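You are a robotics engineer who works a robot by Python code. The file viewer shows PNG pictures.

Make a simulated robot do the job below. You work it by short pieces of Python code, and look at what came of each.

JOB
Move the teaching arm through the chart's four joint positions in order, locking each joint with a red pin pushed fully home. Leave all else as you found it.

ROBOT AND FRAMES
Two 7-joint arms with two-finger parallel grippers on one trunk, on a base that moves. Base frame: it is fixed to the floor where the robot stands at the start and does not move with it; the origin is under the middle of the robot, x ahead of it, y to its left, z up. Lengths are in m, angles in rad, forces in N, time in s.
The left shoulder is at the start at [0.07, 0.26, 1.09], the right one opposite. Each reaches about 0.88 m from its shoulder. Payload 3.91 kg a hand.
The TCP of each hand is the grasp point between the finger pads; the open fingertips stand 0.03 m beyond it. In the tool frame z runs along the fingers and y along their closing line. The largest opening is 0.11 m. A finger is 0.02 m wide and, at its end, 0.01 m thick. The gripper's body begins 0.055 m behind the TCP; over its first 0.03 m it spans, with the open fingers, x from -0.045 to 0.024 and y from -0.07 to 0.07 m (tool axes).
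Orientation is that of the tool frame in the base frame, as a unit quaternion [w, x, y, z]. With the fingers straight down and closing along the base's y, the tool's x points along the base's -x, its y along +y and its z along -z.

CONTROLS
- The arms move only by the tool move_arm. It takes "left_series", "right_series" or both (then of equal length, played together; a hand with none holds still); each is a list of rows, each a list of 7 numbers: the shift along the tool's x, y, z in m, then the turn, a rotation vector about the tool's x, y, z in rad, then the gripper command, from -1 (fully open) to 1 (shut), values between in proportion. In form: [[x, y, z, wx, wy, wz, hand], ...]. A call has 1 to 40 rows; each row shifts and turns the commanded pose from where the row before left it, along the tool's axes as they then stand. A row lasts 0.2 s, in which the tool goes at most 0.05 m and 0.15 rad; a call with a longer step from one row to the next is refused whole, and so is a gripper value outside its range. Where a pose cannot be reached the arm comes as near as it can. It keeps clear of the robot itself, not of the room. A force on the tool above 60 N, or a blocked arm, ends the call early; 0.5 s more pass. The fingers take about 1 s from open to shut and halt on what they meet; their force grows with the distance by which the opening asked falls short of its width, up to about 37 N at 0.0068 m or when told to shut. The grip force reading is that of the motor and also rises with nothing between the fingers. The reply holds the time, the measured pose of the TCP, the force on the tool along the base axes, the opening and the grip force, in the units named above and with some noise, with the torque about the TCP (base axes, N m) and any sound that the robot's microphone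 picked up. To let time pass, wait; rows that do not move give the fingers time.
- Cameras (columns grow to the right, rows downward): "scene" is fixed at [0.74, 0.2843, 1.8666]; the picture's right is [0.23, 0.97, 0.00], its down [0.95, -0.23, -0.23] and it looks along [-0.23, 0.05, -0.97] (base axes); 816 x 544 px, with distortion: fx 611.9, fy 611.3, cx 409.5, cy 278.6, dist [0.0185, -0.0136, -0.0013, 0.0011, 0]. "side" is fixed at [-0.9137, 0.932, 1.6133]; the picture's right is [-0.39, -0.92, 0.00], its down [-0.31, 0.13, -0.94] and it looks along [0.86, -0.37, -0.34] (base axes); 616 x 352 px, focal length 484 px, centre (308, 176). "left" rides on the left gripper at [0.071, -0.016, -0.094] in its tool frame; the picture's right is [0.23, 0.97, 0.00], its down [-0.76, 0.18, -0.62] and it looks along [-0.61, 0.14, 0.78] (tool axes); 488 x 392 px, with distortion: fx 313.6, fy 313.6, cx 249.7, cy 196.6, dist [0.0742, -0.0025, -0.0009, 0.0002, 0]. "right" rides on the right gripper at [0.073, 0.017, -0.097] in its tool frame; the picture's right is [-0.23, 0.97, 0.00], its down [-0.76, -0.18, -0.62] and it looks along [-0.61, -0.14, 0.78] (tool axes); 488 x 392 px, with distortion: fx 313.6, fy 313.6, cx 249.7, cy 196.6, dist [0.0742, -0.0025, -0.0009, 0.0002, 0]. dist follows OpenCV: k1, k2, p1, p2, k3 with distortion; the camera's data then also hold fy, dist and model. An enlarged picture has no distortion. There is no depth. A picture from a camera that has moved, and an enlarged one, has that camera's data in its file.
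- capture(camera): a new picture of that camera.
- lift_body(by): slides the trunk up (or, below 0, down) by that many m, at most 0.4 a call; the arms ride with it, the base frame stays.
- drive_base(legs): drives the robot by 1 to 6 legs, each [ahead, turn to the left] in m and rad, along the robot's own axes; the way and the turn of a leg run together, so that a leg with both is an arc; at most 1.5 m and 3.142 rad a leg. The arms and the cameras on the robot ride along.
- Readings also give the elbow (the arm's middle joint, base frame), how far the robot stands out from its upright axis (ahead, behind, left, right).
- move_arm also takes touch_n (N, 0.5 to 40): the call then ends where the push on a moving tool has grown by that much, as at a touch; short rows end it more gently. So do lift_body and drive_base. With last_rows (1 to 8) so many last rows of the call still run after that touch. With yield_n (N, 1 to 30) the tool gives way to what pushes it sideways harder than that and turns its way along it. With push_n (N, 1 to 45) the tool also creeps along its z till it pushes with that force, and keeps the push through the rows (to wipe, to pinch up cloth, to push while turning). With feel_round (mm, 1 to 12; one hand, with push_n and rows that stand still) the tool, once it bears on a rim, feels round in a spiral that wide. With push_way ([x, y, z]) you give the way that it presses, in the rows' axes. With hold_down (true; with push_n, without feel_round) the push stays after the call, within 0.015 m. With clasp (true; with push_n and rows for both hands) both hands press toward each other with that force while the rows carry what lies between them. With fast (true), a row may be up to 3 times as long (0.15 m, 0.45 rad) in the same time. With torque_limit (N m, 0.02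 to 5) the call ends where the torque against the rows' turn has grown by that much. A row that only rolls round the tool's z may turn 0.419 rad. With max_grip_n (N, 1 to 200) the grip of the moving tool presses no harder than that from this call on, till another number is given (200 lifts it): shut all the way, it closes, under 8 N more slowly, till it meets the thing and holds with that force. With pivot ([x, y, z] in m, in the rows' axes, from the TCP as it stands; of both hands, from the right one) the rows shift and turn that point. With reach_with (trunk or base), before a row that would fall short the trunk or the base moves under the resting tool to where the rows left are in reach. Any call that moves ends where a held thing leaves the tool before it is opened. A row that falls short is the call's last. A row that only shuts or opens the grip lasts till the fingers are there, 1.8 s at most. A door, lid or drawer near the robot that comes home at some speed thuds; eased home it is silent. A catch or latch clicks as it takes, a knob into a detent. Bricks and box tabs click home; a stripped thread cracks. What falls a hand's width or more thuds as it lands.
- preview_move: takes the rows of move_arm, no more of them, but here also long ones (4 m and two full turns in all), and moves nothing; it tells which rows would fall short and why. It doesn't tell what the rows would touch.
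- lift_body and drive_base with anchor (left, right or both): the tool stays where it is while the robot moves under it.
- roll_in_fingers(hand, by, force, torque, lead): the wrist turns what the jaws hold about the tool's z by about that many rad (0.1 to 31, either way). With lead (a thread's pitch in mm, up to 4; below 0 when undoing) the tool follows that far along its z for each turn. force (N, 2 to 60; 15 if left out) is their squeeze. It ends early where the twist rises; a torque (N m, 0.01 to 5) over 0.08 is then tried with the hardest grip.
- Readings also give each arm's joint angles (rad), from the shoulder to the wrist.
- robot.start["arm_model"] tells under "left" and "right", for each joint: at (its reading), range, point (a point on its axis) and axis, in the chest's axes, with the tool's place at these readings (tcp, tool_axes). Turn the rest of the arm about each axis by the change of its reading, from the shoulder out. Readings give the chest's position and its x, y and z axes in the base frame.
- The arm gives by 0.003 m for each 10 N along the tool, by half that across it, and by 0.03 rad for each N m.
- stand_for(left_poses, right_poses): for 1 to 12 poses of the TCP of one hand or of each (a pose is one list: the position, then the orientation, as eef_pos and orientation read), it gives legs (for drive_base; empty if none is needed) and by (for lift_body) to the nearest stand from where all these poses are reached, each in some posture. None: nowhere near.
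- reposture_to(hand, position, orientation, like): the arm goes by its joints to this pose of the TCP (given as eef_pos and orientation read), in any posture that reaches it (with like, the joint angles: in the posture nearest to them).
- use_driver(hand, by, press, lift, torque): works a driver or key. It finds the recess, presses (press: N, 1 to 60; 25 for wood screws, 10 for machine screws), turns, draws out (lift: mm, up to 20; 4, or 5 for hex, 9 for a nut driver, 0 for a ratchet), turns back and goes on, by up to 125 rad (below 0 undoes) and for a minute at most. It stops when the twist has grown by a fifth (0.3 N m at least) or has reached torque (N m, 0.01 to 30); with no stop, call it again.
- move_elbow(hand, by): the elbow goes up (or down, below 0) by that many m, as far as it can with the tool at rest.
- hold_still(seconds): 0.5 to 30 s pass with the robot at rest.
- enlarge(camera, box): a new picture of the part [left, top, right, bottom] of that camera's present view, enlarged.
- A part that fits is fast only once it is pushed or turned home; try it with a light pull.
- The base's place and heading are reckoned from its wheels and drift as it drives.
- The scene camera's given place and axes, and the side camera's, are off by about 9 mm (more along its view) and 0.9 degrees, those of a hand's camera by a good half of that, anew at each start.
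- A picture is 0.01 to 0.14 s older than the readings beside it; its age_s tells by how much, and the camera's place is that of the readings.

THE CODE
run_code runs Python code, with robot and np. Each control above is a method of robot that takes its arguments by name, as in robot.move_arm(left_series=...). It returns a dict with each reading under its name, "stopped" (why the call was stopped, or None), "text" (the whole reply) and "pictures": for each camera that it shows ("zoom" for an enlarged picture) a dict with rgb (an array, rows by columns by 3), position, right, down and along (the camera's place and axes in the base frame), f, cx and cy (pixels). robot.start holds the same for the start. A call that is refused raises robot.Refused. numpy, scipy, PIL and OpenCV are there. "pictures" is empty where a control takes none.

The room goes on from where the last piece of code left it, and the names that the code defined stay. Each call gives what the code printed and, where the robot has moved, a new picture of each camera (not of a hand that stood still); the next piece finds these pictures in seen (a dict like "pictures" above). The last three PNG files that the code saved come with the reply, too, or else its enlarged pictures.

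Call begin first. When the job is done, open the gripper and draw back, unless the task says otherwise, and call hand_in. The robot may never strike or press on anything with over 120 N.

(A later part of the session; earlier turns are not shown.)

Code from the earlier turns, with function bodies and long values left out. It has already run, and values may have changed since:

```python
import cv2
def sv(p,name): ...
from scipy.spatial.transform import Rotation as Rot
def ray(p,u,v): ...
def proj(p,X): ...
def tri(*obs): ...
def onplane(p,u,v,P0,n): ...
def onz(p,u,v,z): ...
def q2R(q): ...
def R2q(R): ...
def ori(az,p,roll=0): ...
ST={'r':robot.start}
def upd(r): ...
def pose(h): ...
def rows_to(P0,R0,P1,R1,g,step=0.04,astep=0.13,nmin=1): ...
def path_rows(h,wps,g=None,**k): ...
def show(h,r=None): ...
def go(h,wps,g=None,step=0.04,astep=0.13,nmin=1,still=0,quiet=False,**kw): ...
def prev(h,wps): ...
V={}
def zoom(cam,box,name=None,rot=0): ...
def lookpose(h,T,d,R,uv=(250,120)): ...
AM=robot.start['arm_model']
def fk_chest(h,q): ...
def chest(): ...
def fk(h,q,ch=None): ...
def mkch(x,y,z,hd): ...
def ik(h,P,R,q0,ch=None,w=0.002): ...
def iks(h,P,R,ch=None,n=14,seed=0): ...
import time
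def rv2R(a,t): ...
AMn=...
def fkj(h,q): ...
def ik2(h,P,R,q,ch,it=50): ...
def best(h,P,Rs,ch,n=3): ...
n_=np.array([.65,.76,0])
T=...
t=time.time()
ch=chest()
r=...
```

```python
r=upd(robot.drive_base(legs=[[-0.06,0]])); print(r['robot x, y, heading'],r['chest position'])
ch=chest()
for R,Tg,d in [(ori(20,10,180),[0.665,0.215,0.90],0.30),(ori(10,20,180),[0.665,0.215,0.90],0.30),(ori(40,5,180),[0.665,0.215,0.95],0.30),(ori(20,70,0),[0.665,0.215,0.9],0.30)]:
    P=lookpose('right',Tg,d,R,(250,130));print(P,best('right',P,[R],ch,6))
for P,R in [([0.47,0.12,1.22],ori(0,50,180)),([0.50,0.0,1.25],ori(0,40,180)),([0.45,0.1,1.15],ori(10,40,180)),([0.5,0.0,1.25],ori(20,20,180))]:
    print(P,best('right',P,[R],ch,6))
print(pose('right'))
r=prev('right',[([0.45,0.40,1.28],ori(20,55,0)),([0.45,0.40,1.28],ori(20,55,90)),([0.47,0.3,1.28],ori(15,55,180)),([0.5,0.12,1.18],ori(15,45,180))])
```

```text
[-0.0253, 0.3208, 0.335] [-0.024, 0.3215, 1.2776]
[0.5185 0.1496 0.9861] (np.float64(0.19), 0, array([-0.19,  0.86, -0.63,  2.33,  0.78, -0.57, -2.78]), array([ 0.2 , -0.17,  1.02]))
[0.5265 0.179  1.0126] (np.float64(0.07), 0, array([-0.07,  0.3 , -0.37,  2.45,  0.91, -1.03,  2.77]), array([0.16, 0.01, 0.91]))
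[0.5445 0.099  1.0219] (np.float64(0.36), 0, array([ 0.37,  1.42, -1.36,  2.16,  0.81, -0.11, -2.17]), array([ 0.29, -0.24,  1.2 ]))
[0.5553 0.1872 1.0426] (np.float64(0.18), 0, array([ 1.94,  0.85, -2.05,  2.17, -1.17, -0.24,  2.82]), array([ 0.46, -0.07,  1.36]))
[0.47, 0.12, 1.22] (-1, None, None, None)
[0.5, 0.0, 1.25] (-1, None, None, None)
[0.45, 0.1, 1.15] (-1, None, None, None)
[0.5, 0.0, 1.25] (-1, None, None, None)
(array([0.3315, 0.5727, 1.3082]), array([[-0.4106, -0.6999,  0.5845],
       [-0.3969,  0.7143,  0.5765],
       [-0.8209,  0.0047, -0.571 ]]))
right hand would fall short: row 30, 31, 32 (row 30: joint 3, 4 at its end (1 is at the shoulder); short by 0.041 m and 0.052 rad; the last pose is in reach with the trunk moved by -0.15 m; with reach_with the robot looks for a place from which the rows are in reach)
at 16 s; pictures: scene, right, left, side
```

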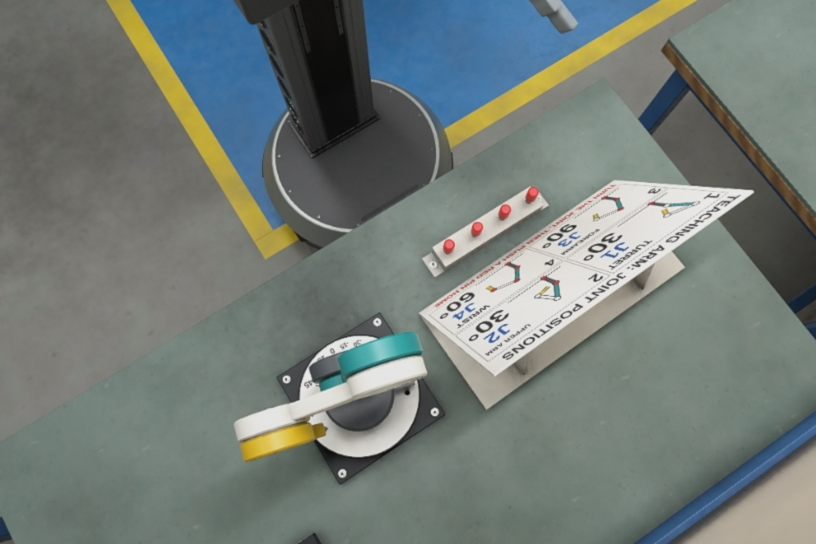

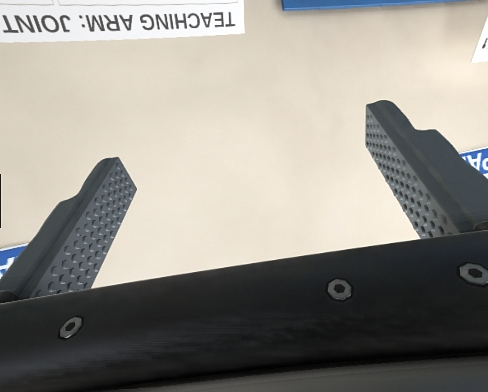

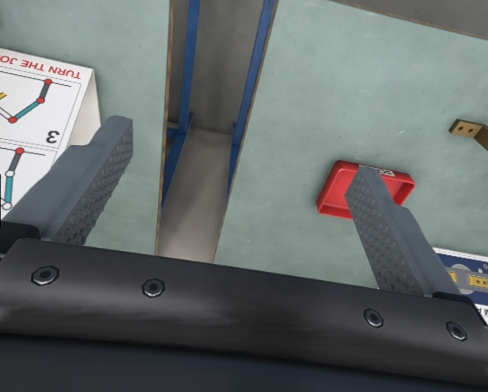

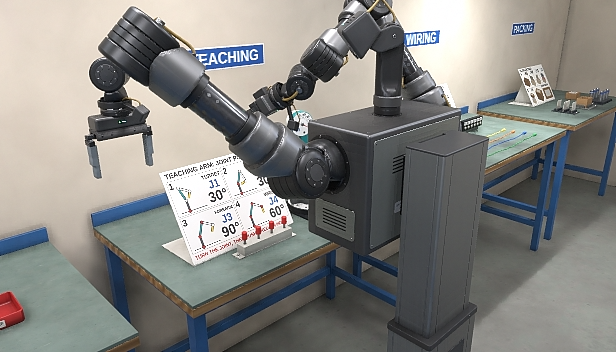

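```python
q0=np.array(ST['r']['right_joint angles'])
for q4 in (0.05,1,1.5,2,2.3,2.5):
    q=q0.copy();q[3]=q4;pts=fkj('right',q)[2];print(q4,np.linalg.norm(pts[5]-pts[1]).round(3),end='; ')
print()
P1,R1=np.array([0.60,-0.05,1.36]),ori(20,15,180)
b=best('right',P1,[R1],ch,8);print(b)
q1=ik2('right',P1,R1,np.array([0.8,1.4,-1.4,2.1,0.5,0,-2]),ch,12)[0];print(q1)
for s in np.linspace(0,1,9):
    p,r_,pts=fk('right',q0+(q1-q0)*s);print(p,r_[:,2],pts[3])
```

```text
0.05 0.655; 1 0.606; 1.5 0.527; 2 0.419; 2.3 0.343; 2.5 0.29; 
(np.float64(0.38), 0, array([ 0.96,  1.92, -0.56,  2.13, -0.61, -0.12, -1.12]), array([ 0.17, -0.27,  1.36]))
[ 0.8752  1.9715 -0.5445  2.1343 -0.5177 -0.1152 -1.1084]
[0.3311 0.5738 1.3087] [ 0.5831  0.5763 -0.5726] [0.2661 0.2522 1.5964]
[0.3443 0.5638 1.3386] [ 0.3574  0.7163 -0.5993] [0.3661 0.1806 1.562 ]
[0.3938 0.5302 1.3701] [ 0.2243  0.8342 -0.5039] [0.4392 0.099  1.4954]
[0.4689 0.4675 1.3846] [ 0.2228  0.9059 -0.3601] [0.4714 0.0104 1.4137]
[0.5476 0.3747 1.375 ] [ 0.3376  0.9105 -0.239 ] [ 0.4579 -0.0793  1.3381]
[0.6064 0.2585 1.3498] [ 0.5154  0.8378 -0.1802] [ 0.4043 -0.1615  1.2884]
[0.6314 0.1339 1.328 ] [ 0.6941  0.6962 -0.1834] [ 0.3246 -0.226   1.2786]
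[0.6242 0.0231 1.3287] [ 0.8294  0.5134 -0.2202] [ 0.2385 -0.2627  1.3125]
[ 0.6  -0.05  1.36] [ 0.9077  0.3304 -0.2588] [ 0.1657 -0.2638  1.3832]
at 16 s; pictures: none, as the robot has not moved
```

```python
P,R=pose('right')
go('right',[(P+[0,0,0.07],None)])
P1=np.array([0.58,-0.08,1.42]);q1=ik2('right',P1,R1,q1,chest(),12)[0]
r=upd(robot.reposture_to(hand='right',position=P1.tolist(),orientation=R2q(R1),like=q1.tolist()));show('right')
r=prev('right',[([0.53,-0.08,1.15],ori(35,10,180)),([0.52,0.07,1.03],ori(35,8,180))])
```

```text
right t 16.7 stop None P [0.3297 0.5723 1.3811] z [ 0.5846  0.5755 -0.5719] y [-0.7004  0.7137  0.0022] F [0.0, -0.1, -0.5] T [0.0, 0.01, 0.0] w 0.1101 gf 0.1 q [2.71, -0.098, -1.684, 1.946, -1.047, -0.01, -2.901] el [0.2559, 0.2141, 1.6146]
   > right joints allow a turn about the tool's z of: [5.934, -0.175]
Traceback (most recent call last):
  File "code14", line 5, in <module>
    r=upd(robot.reposture_to(hand='right',position=P1.tolist(),orientation=R2q(R1),like=q1.tolist()));show('right')
          ~~~~~~~~~~~~~~~~~~^^^^^^^^^^^^^^^^^^^^^^^^^^^^^^^^^^^^^^^^^^^^^^^^^^^^^^^^^^^^^^^^^^^^^^^^
Refused: it found no way there; nothing moved
at 17 s; pictures: scene, right, side
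```

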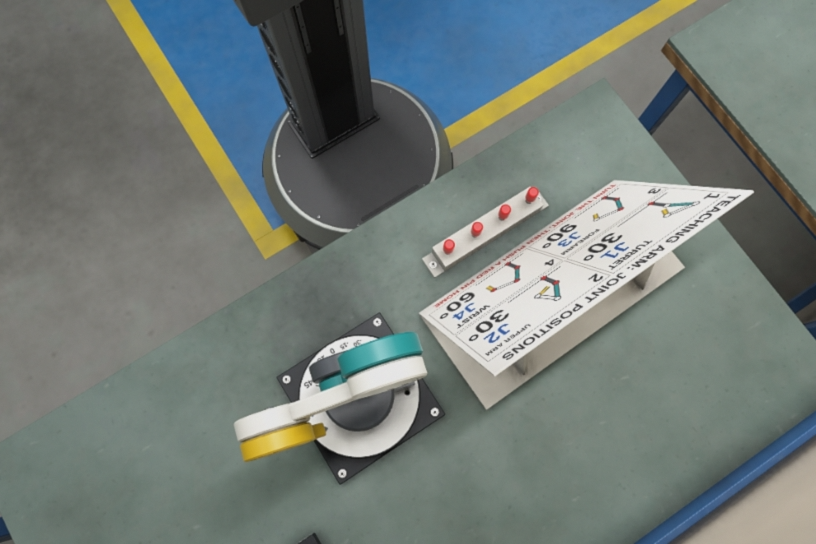

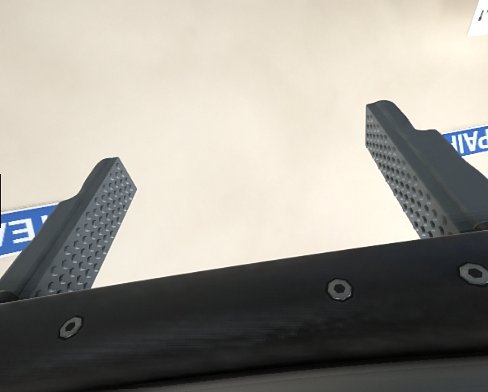

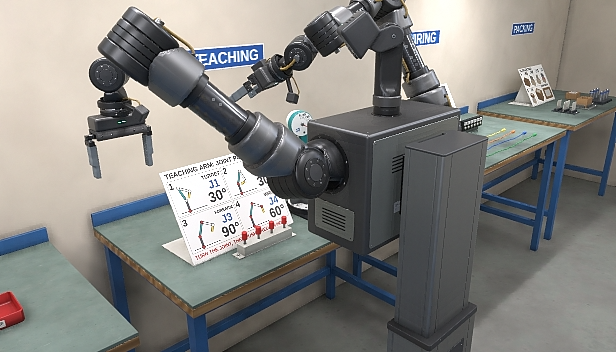

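```python
def jpath(h,q1,n=3,dry=False):
    q0=np.array(ST['r'][h+'_joint angles'])
    for s in np.linspace(0,1,n+1)[1:]:
        q=q0+(np.array(q1)-q0)*s;p,r_,pts=fk(h,q)
        if dry: print(p,r_[:,2],r_[:,0],pts[3]);continue
        r=upd(robot.reposture_to(hand=h,position=p.tolist(),orientation=R2q(r_),like=q.tolist()));show(h)
        if r['stopped']: break
print(q1);jpath('right',q1,6,True)
jpath('right',q1,3)
r=prev('right',[([0.53,-0.08,1.15],ori(35,10,180)),([0.52,0.07,1.03],ori(35,8,180))])
```

```text
[ 0.903   2.017  -0.399   2.0246 -0.6525  0.0658 -1.0906]
[0.3679 0.5393 1.4226] [ 0.3     0.772  -0.5603] [-0.876  -0.0094 -0.4821] [0.381  0.1186 1.5575]
[0.4618 0.4581 1.4488] [ 0.2127  0.9001 -0.3801] [-0.9498  0.2818  0.1357] [0.45   0.009  1.4533]
[0.5651 0.3263 1.4325] [ 0.3446  0.9155 -0.2077] [-0.6382  0.3907  0.6633] [ 0.439  -0.1039  1.3485]
[0.624  0.1621 1.3936] [ 0.5841  0.7979 -0.1485] [-0.2087  0.3244  0.9226] [ 0.358  -0.2016  1.2906]
[0.6195 0.0085 1.3797] [ 0.7943  0.577  -0.1901] [0.1014 0.1826 0.9779] [ 0.2439 -0.2612  1.3074]
[ 0.58 -0.08  1.42] [ 0.9076  0.3304 -0.2588] [0.2432 0.0885 0.9659] [ 0.144  -0.2625  1.3942]
right t 18.8 stop None P [0.4623 0.4583 1.4484] z [ 0.2064  0.9004 -0.3831] y [0.23   0.3359 0.9134] F [0.3, -0.2, -0.1] T [0.01, -0.02, -0.01] w 0.1101 gf 0.1 q [2.133, 0.614, -1.297, 1.976, -0.88, 0.024, -2.288] el [0.4438, 0.0055, 1.4599]
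Traceback (most recent call last):
  File "code15", line 10, in <module>
    jpath('right',q1,3)
    ~~~~~^^^^^^^^^^^^^^
  File "code15", line 7, in jpath
    r=upd(robot.reposture_to(hand=h,position=p.tolist(),orientation=R2q(r_),like=q.tolist()));show(h)
          ~~~~~~~~~~~~~~~~~~^^^^^^^^^^^^^^^^^^^^^^^^^^^^^^^^^^^^^^^^^^^^^^^^^^^^^^^^^^^^^^^^
Refused: it found no way there; nothing moved
at 19 s; pictures: scene, right, side
```

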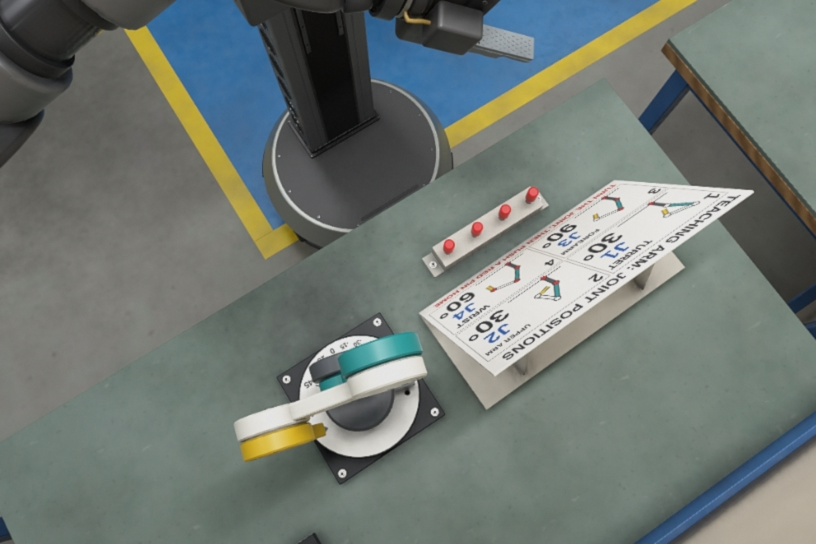

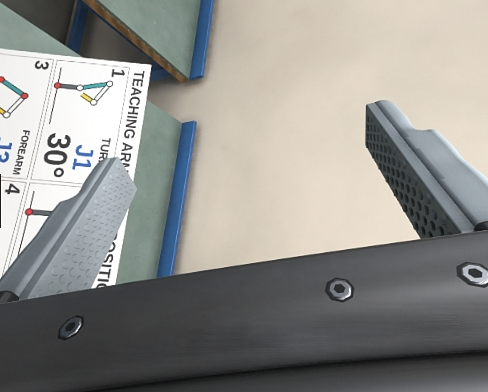

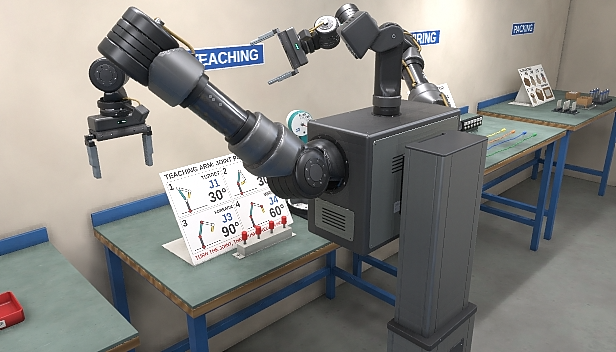

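```python
wp=[([0.58,0.25,1.43],ori(60,10,150)),([0.60,0.0,1.42],ori(35,10,180)),([0.55,-0.12,1.38],ori(25,10,180))]
r=prev('right',wp)
if 'every row' in r['text']: go('right',wp)
r=prev('right',[([0.53,-0.08,1.15],ori(35,10,180)),([0.52,0.07,1.03],ori(35,8,180))])
```

```text
every row is in reach
right t 23.2 stop None P [ 0.5462 -0.1205  1.3781] z [ 0.8924  0.4194 -0.1665] y [ 0.4248 -0.9053 -0.004 ] F [-0.6, -0.3, 0.2] T [0.02, 0.0, -0.01] w 0.1101 gf 0.0 q [1.965, 1.908, -1.112, 2.037, -0.965, 0.131, -1.368] el [0.156, -0.282, 1.2489]
   > right joints allow a turn about the tool's z of: [4.363, -1.571]
every row is in reach
at 23 s; pictures: scene, right, side
```

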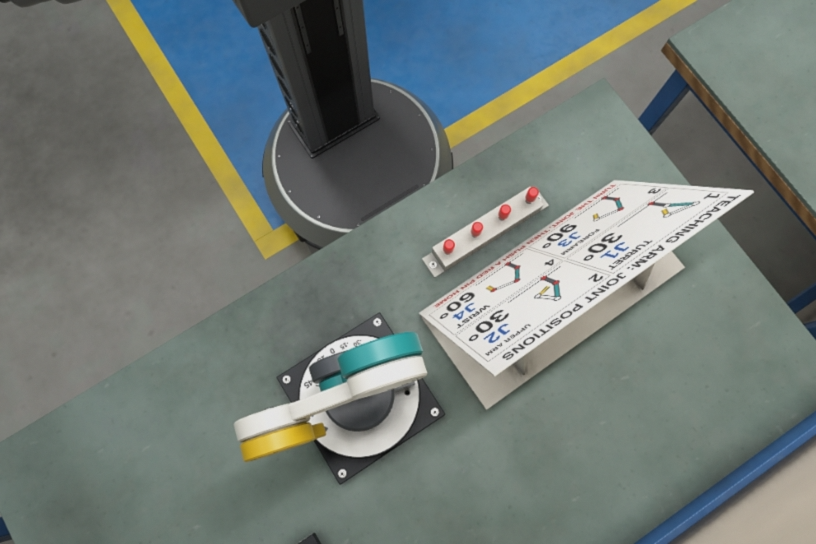

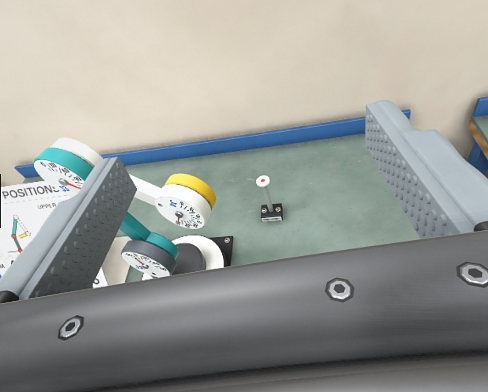

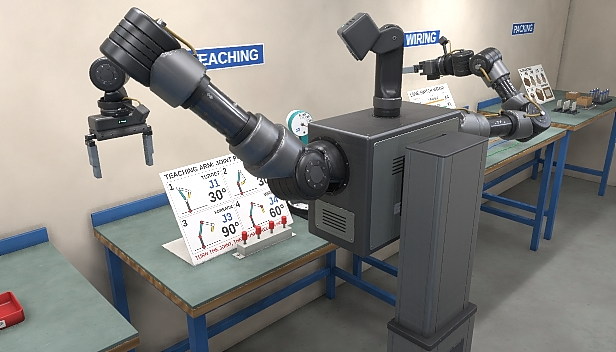

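```python
def snap(h,key):
    p=robot.capture(camera=h)['pictures'][h]
    P,R=pose(h);p=dict(p);V[key]=p;return p
go('right',[([0.53,-0.08,1.15],ori(35,10,180)),([0.52,0.09,1.02],ori(30,8,180))],still=2)
p=snap('right','r2')
print(proj(p,[[0.675,0.218,0.87],[0.63,0.21,1.0]]))
```

```text
right t 28.6 stop None P [0.5208 0.0896 1.0197] z [ 0.8602  0.4895 -0.1433] y [ 0.4948 -0.869   0.0014] F [0.1, 0.8, -0.5] T [0.03, 0.01, 0.02] w 0.1101 gf 0.0 q [0.672, 1.389, -1.833, 2.304, 1.096, -0.333, -2.361] el [0.2992, -0.2299, 1.2009]
   > right joints allow a turn about the tool's z of: [5.236, -0.524]
[[243.2893 162.8779]
 [185.6182  79.0483]]
at 29 s; pictures: scene, right, side
```

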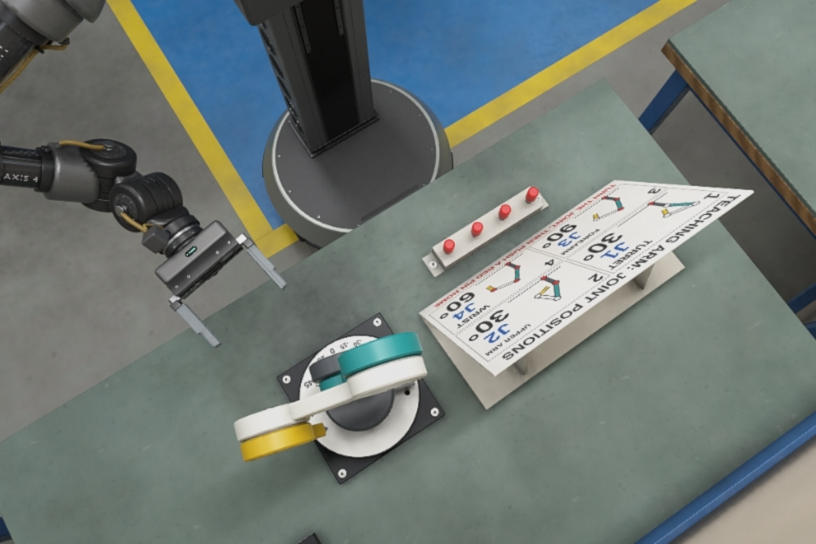

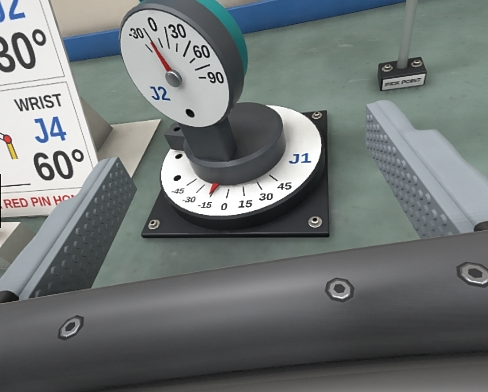

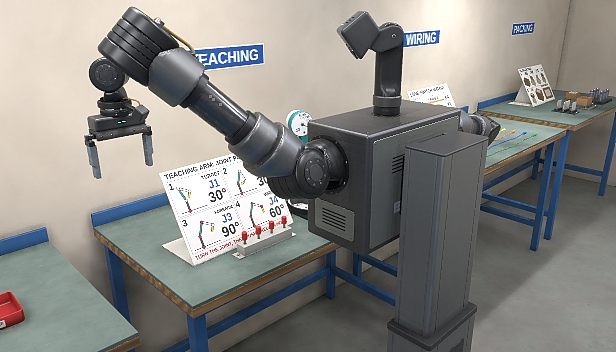

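```python
def view(h,key,boxes):
    # average pose from several readings
    out=[]
    for b in boxes:
        r=robot.enlarge(camera=h,box=[int(x) for x in b]);out.append(dict(r['pictures']['zoom']))
    print(r.keys())
    V[key]=out;return out
o=view('right','z2',[[130,95,340,250],[110,0,260,130]])
sv(o[0],'a.png');sv(o[1],'b.png')
for i in range(4):
    r=robot.hold_still(seconds=0.5);p=robot.capture(camera='right')['pictures']['right'];print(r['right_eef_pos'],r['right_orientation'],p['position'],p['along'],r['chest position'])
```

```text
dict_keys(['stopped', 'text', '3.12 times; it has an f, cx and cy of its own', 'pictures'])
[0.5212, 0.0897, 1.0198] [-0.167, 0.731, 0.194, 0.632] [0.4561 0.033  1.1053] [ 0.526   0.4627 -0.7136] [-0.0261, 0.3192, 1.2779]
[0.5213, 0.0897, 1.0198] [-0.168, 0.731, 0.194, 0.632] [0.4555 0.0328 1.1062] [ 0.525   0.4641 -0.7135] [-0.026, 0.3198, 1.2782]
[0.5218, 0.0898, 1.0194] [-0.168, 0.731, 0.194, 0.632] [0.4555 0.0327 1.1062] [ 0.525   0.464  -0.7135] [-0.026, 0.3198, 1.2782]
[0.5217, 0.0898, 1.0194] [-0.167, 0.731, 0.194, 0.632] [0.4555 0.0327 1.1062] [ 0.5249  0.464  -0.7135] [-0.026, 0.3198, 1.2782]
at 31 s; pictures: scene, side, a.png, b.png
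```

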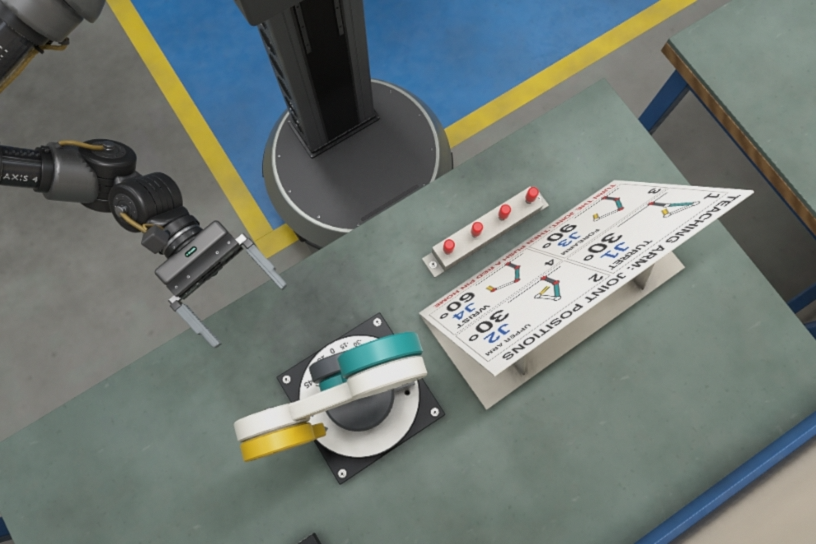

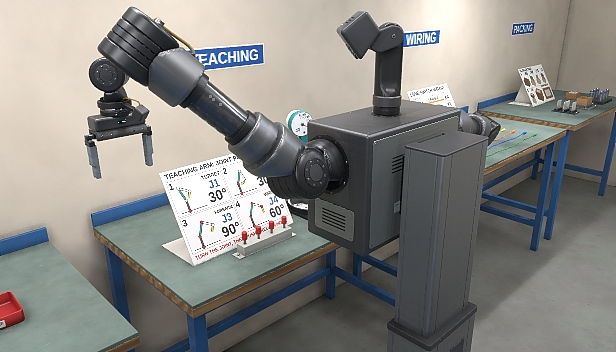

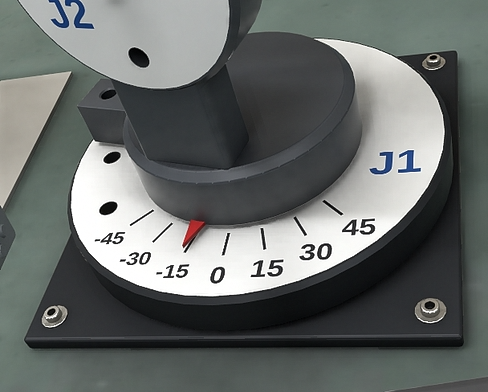

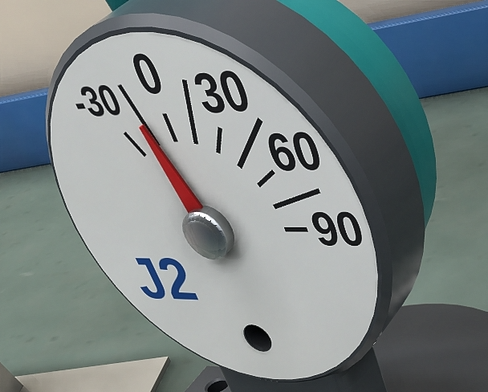

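```python
R=ori(8,8,180);P=lookpose('right',[0.65,0.23,0.91],0.27,R,(250,135));print(P)
r=prev('right',[(P,R)])
if 'every row' in r['text']:
    go('right',[(P,R)],still=3)
    p=snap('right','r3')
    o=view('right','z3',[[150,100,370,260],[150,0,320,140]]);sv(o[0],'a.png');sv(o[1],'b.png')
```

```text
[0.5168 0.2019 0.9771]
right hand would fall short: row 3 (row 3: joint 5, 7 at its end (1 is at the shoulder); short by 0.038 m and 0.122 rad; another posture of the arm reaches the last pose; with reach_with the robot looks for a place from which the rows are in reach)
at 31 s; pictures: scene, side
```

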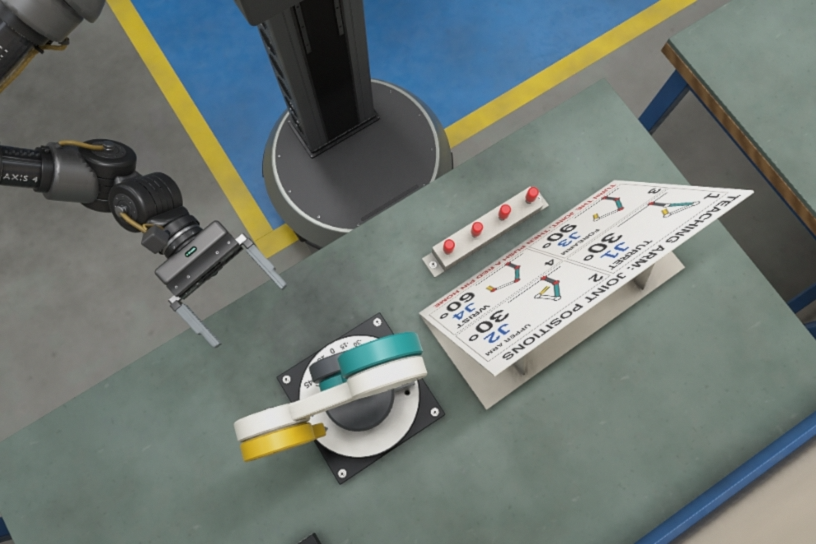

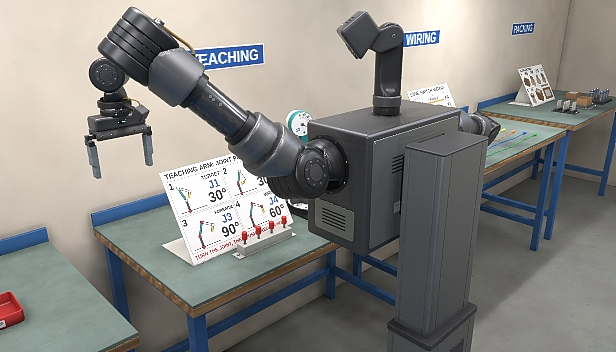

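```python
r=upd(robot.move_elbow(hand='right',by=-0.15));show('right')
def trygo(h,wp,**k):
    r=prev(h,wp)
    if 'every row' in r['text']: return go(h,wp,**k)
    return None
R=ori(15,3,195);P=lookpose('right',[0.65,0.23,0.91],0.27,R,(230,145));print(P)
if trygo('right',[(P,R)],still=3):
    p=snap('right','r3')
    o=view('right','z3',[[130,110,350,270],[130,0,300,140]]);sv(o[0],'a.png');sv(o[1],'b.png')
```

```text
right t 33.5 stop None P [0.5217 0.0899 1.0198] z [ 0.8578  0.4932 -0.1451] y [ 0.4987 -0.8668  0.0021] F [-1.0, -0.8, 0.2] T [-0.01, -0.04, 0.02] w 0.1101 gf 0.1 q [-0.55, 0.829, 0.147, 2.307, 0.031, -0.333, -2.363] el [0.1187, -0.2047, 1.0449]
[0.5278 0.1562 0.959 ]
every row is in reach
right t 35.1 stop None P [0.5284 0.1552 0.9597] z [ 0.9669  0.2498 -0.0511] y [ 0.2286 -0.938  -0.2605] F [-0.7, -0.2, -0.5] T [0.0, 0.0, 0.03] w 0.1101 gf 0.0 q [-0.344, 0.297, -0.084, 2.182, 0.262, -0.339, -2.697] el [0.0737, -0.0354, 0.9261]
   > right joints allow a turn about the tool's z of: [5.76, -0.349]
dict_keys(['stopped', 'text', '2.90 times; it has an f, cx and cy of its own', 'pictures'])
at 35 s; pictures: scene, right, side, a.png, b.png
```

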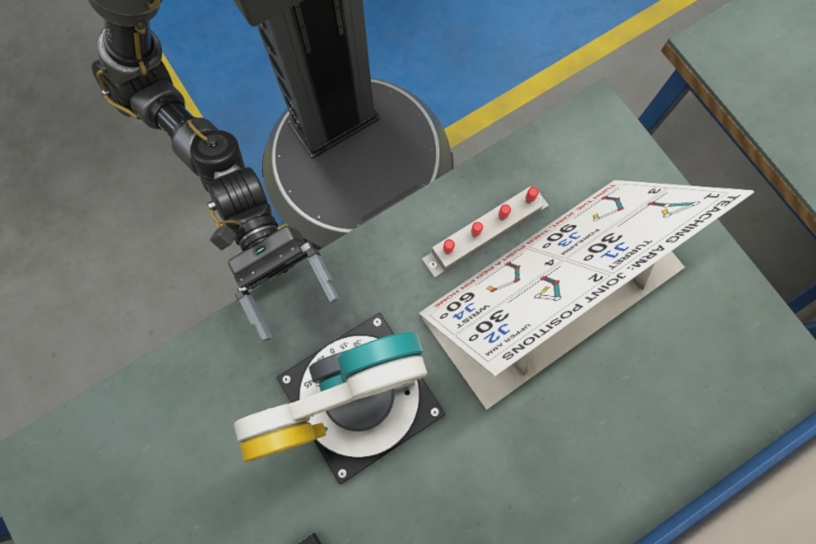

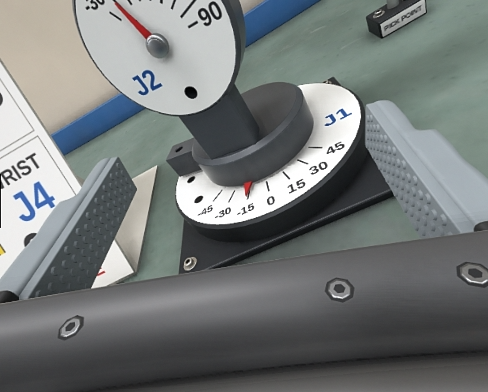

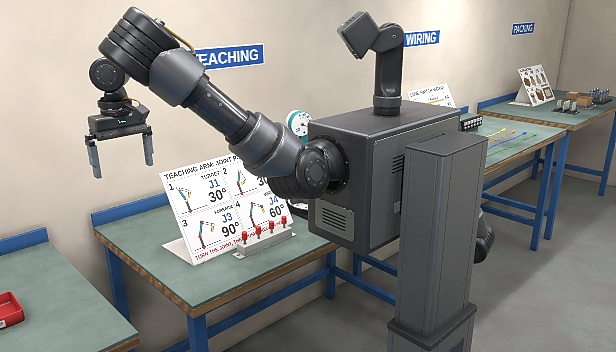

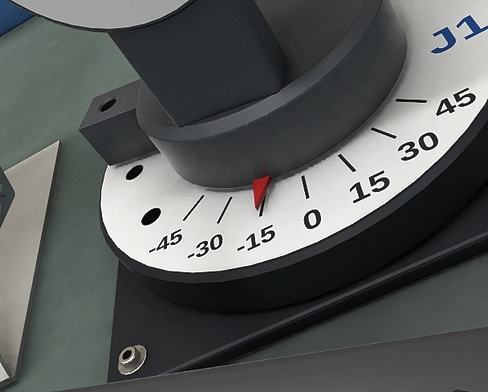

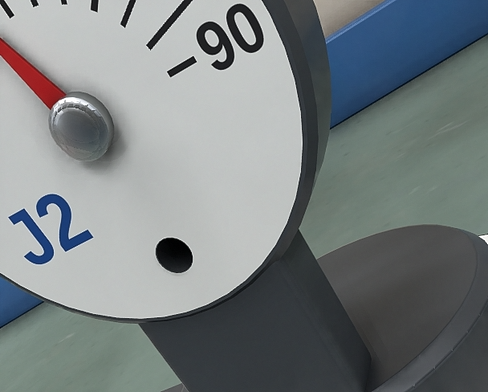

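```python
def blob(p,u,v,rad=30,dbg=None):
    # darkest compact blob near (u,v); ellipse fit of its outline
    im=p['rgb'].astype(np.float32);g=cv2.GaussianBlur(im[:,:,2]*0.5+im[:,:,1]*0.5,(0,0),0.8);H,W=g.shape
    u0,v0,u1,v1=max(0,int(u-rad)),max(0,int(v-rad)),min(W,int(u+rad)),min(H,int(v+rad))
    c=cv2.resize(g[v0:v1,u0:u1],None,fx=4,fy=4,interpolation=cv2.INTER_CUBIC)
    yy,xx=np.mgrid[:c.shape[0],:c.shape[1]];uu=(xx+.5)/4-.5+u0;vv=(yy+.5)/4-.5+v0;d=np.hypot(uu-u,vv-v)
    lo=np.percentile(c[d<rad*0.5],3);hi=np.median(c[(d>rad*0.6)&(d<rad)])
    m=(c<lo+(hi-lo)*0.62).astype(np.uint8);cs,_=cv2.findContours(m,cv2.RETR_EXTERNAL,cv2.CHAIN_APPROX_NONE);bst=None
    for k in cs:
        if len(k)<25: continue
        k=k[:,0].astype(np.float32);k=(k+.5)/4-.5+np.array([u0,v0],np.float32);e=cv2.fitEllipse(k);a=cv2.contourArea(k)/(np.pi*e[1][0]*e[1][1]/4)
        dd=np.hypot(e[0][0]-u,e[0][1]-v)
        if 0.93<a<1.07 and (bst is None or dd<bst[0]): bst=(dd,e)
    if bst is None: return None
    e=bst[1];return np.array([e[0][0],e[0][1],max(e[1]),min(e[1])])
OBS=[]
def addobs(name,p,u,v,rad=25,auto=True):
    b=blob(p,u,v,rad) if auto else np.array([u,v,0,0.])
    print(name,b)
    if b is not None: OBS.append((name,p,b))
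a,b=V['z2'];c,d=V['z3']
addobs('h30',a,109,208,20);addobs('h0',a,112,158,16);addobs('lug',a,107,94,13);addobs('j2',b,258,338,32);addobs('bNL',a,53,312,auto=False);addobs('bNR',a,430,305,auto=False);addobs('bFR',a,435,58,auto=False);addobs('hub2',b,204,234,auto=False)
addobs('h30',c,151,216,20);addobs('h0',c,134,172,16);addobs('lug',c,107,104,14);addobs('j2',d,174,255,36);addobs('bNL',c,127,354,auto=False);addobs('hub2',d,78,127,auto=False)
def triobs(name,fix=lambda p:p):
    o=[(fix(p),b[0],b[1]) for n,p,b in OBS if n==name]
    return tri(*o)
X={}
for n in ['h30','h0','lug','j2','bNL','hub2']:
    X[n],e=triobs(n);print(n,X[n],e,[round(b[2]/p['f']*np.linalg.norm(X[n]-p['position']),4) for m,p,b in OBS if m==n])
```

```text
h30 [107.8772 207.8382  19.4875  11.8814]
h0 [111.7056 157.0258  18.0783  10.2244]
lug [107.8148  94.0574  17.4085   7.9866]
j2 [257.0596 337.6393  32.8978  20.214 ]
bNL [ 53. 312.   0.   0.]
bNR [430. 305.   0.   0.]
bFR [435.  58.   0.   0.]
hub2 [204. 234.   0.   0.]
h30 [150.6904 216.1234  23.3021  11.8364]
h0 [134.1561 171.762   20.8452   9.6847]
lug [107.1257 105.0539  20.5259   6.3628]
j2 [173.7035 254.8393  39.7708  32.1272]
bNL [127. 354.   0.   0.]
hub2 [ 78. 127.   0.   0.]
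h30 [0.6174 0.2676 0.8885] [0.0002 0.0002] [np.float64(0.0095), np.float64(0.0093)]
h0 [0.6491 0.2889 0.8889] [0.0002 0.0002] [np.float64(0.0095), np.float64(0.0093)]
lug [0.6679 0.2932 0.9136] [0.0003 0.0003] [np.float64(0.0092), np.float64(0.0093)]
j2 [0.6251 0.2158 0.972 ] [0.0003 0.0003] [np.float64(0.0095), np.float64(0.0097)]
bNL [0.5658 0.2709 0.8709] [0.0006 0.0006] [np.float64(0.0), np.float64(0.0)]
hub2 [0.6217 0.2153 1.0046] [0.0002 0.0002] [np.float64(0.0), np.float64(0.0)]
at 35 s; pictures: none, as the robot has not moved
```

```python
X['bNR']=onz(V['z2'][0],430,305,X['bNL'][2]);X['bFR']=onz(V['z2'][0],435,58,X['bNL'][2]);print(X['bNR'],X['bFR'])
def visible(u,v):
    m=np.zeros((392,488),np.uint8)
    cv2.fillPoly(m,[np.array([[0,290],[55,200],[112,150],[142,185],[105,285],[410,236],[360,150],[362,98],[390,94],[445,125],[488,170],[488,392],[0,392]])],1)
    m=cv2.dilate(m,np.ones((15,15)))
    return 12<u<476 and 12<v<380 and not m[int(v),int(u)]
def collect(h,names,tag='a.png',half=42,add=True):
    p=robot.capture(camera=h)['pictures'][h];tiles=[];out={}
    for n in names:
        u,v=proj(p,X[n])[0]
        if not visible(u,v): continue
        u0=int(np.clip(u-half,0,488-2*half));v0=int(np.clip(v-half*0.8,0,392-1.6*half))
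        z=dict(robot.enlarge(camera=h,box=[u0,v0,u0+2*half,v0+int(1.6*half)])['pictures']['zoom'])
        uu,vv=proj(z,X[n])[0];rad=0.0105*z['f']/np.linalg.norm(X[n]-z['position'])
        b=blob(z,uu,vv,rad*(0.75 if n=='lug' else 1.1));im=z['rgb'].copy()
        if b is not None:
            dia=b[2]/z['f']*np.linalg.norm(X[n]-z['position'])
            print(n,b,'pred',round(uu,1),round(vv,1),'dia',round(dia,4))
            if 0.008<dia<0.011:
                out[n]=(z,b)
                if add: OBS.append((n,z,b))
            cv2.drawMarker(im,(int(round(b[0])),int(round(b[1]))),(0,255,0),cv2.MARKER_CROSS,10,1)
        cv2.putText(im,n,(5,25),0,0.9,(255,0,0),2);tiles.append(im)
    if tiles and tag:
        while len(tiles)%2: tiles.append(tiles[0]*0)
        sv(np.vstack([np.hstack(tiles[i:i+2]) for i in range(0,len(tiles),2)]),tag)
    return out
R=ori(50,12,180);P=lookpose('right',[0.635,0.245,0.93],0.32,R,(240,130));print(P)
if trygo('right',[([0.50,0.12,1.02],ori(30,5,185)),(P,R)],still=3): collect('right',['h30','h0','lug','j2'],'a.png')
R=ori(25,25,255);P=lookpose('right',[0.635,0.245,0.93],0.30,R,(250,130));print(P)
prev('right',[(P,R)])
```

```text
[0.6204 0.1107 0.8709] [0.7802 0.1653 0.8709]
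[0.5415 0.0977 1.0316]
every row is in reach
right t 37.1 stop None P [0.5404 0.0986 1.0322] z [ 0.6295  0.7491 -0.2064] y [ 0.7656 -0.6433  0.    ] F [0.1, -0.1, 0.6] T [0.0, -0.04, -0.02] w 0.1101 gf 0.0 q [-0.529, 1.129, 0.178, 2.149, -0.14, 0.019, -2.117] el [0.1897, -0.2442, 1.1273]
   > right joints allow a turn about the tool's z of: [5.236, -0.873]
h30 [245.8396 202.4595  47.9915  32.0802] pred 246.5 196.4 dia 0.0094
j2 [244.7086 203.6601  62.4961  30.7915] pred 245.0 197.2 dia 0.0093
[0.5192 0.127  1.0063]
every row is in reach
at 37 s; pictures: scene, right, side, a.png
```

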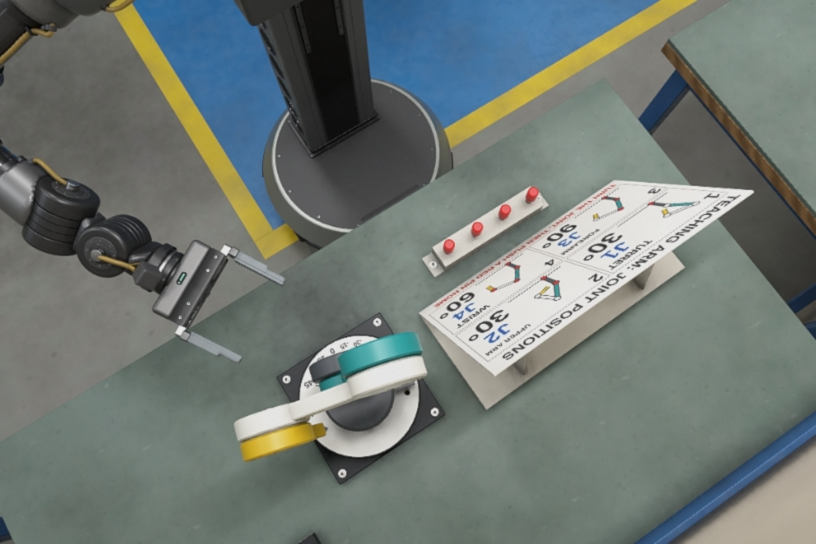

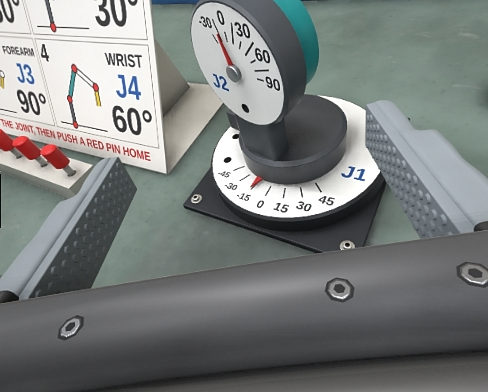

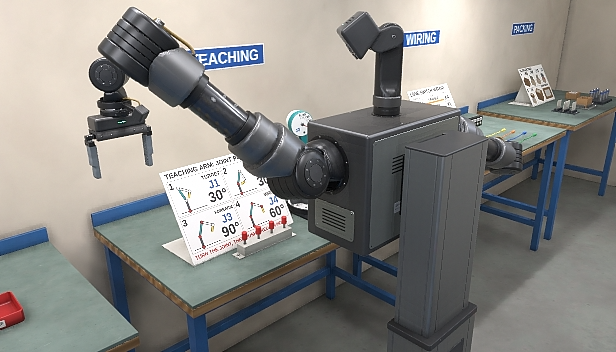

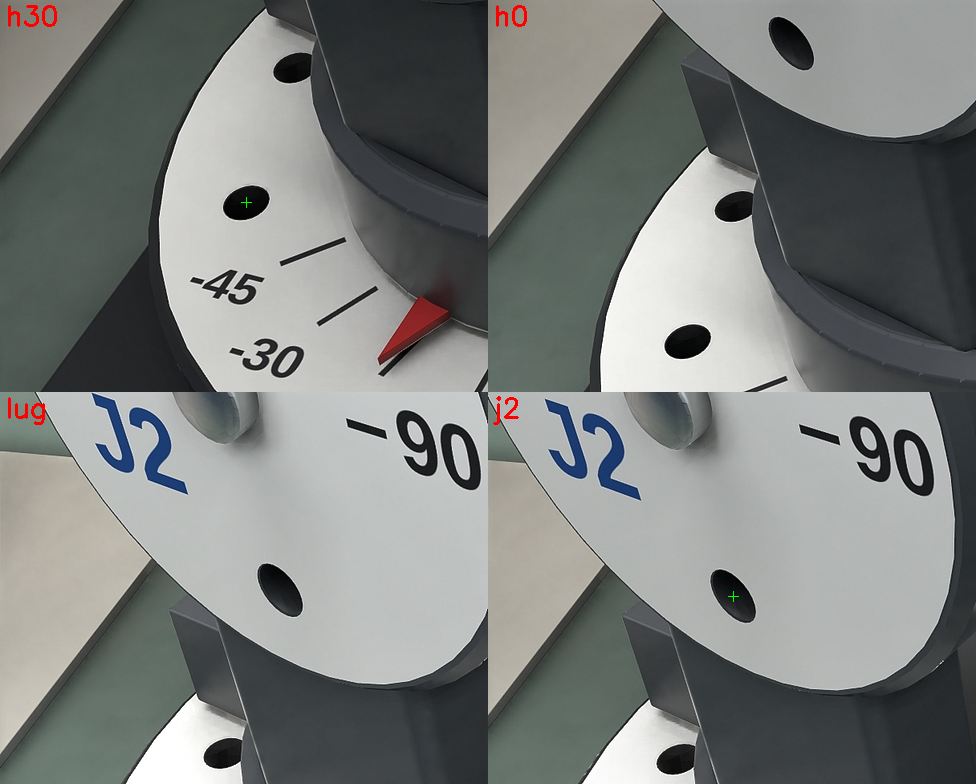

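```python
if trygo('right',[(P,R)],still=3): collect('right',['h30','h0','lug','j2'],'a.png')
R=ori(28,45,335);P=lookpose('right',[0.635,0.245,0.93],0.30,R,(250,110));print(P)
if trygo('right',[(P,R)],still=3): collect('right',['h30','h0','lug','j2'],'b.png')
```

```text
every row is in reach
right t 40.2 stop None P [0.5189 0.1266 1.005 ] z [ 0.8209  0.3813 -0.4251] y [-0.2613 -0.4111 -0.8733] F [-0.2, 0.7, 0.5] T [-0.02, -0.03, 0.02] w 0.1101 gf 0.0 q [-0.307, 0.949, -0.058, 2.421, -0.154, -0.85, -0.806] el [0.196, -0.2053, 1.0589]
   > right joints allow a turn about the tool's z of: [3.84, -2.269]
h30 [244.0319 163.3887  53.6917  26.5056] pred 246.2 198.4 dia 0.0096
h0 [243.3722 163.3961  49.1626  21.8258] pred 245.6 196.7 dia 0.0097
lug [241.3803 175.0008  23.1953  17.1989] pred 245.2 197.3 dia 0.0046
j2 [235.9978 156.4321  64.2448  43.7917] pred 247.3 200.7 dia 0.0091
[0.5021 0.1626 1.0287]
every row is in reach
right t 43.6 stop None P [0.5031 0.1619 1.0294] z [ 0.6284  0.3319 -0.7035] y [-0.689   0.6572 -0.3055] F [0.5, -0.3, -0.8] T [0.0, -0.01, 0.01] w 0.1101 gf 0.0 q [2.087, 1.045, -2.58, 2.52, -0.473, -0.934, 1.906] el [0.4111, -0.1384, 1.3471]
   > right joints allow a turn about the tool's z of: [1.047, -4.887]
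h0 [205.4935 155.0407  49.4249  24.0466] pred 244.1 196.2 dia 0.0094
at 44 s; pictures: scene, right, side, a.png, b.png
```

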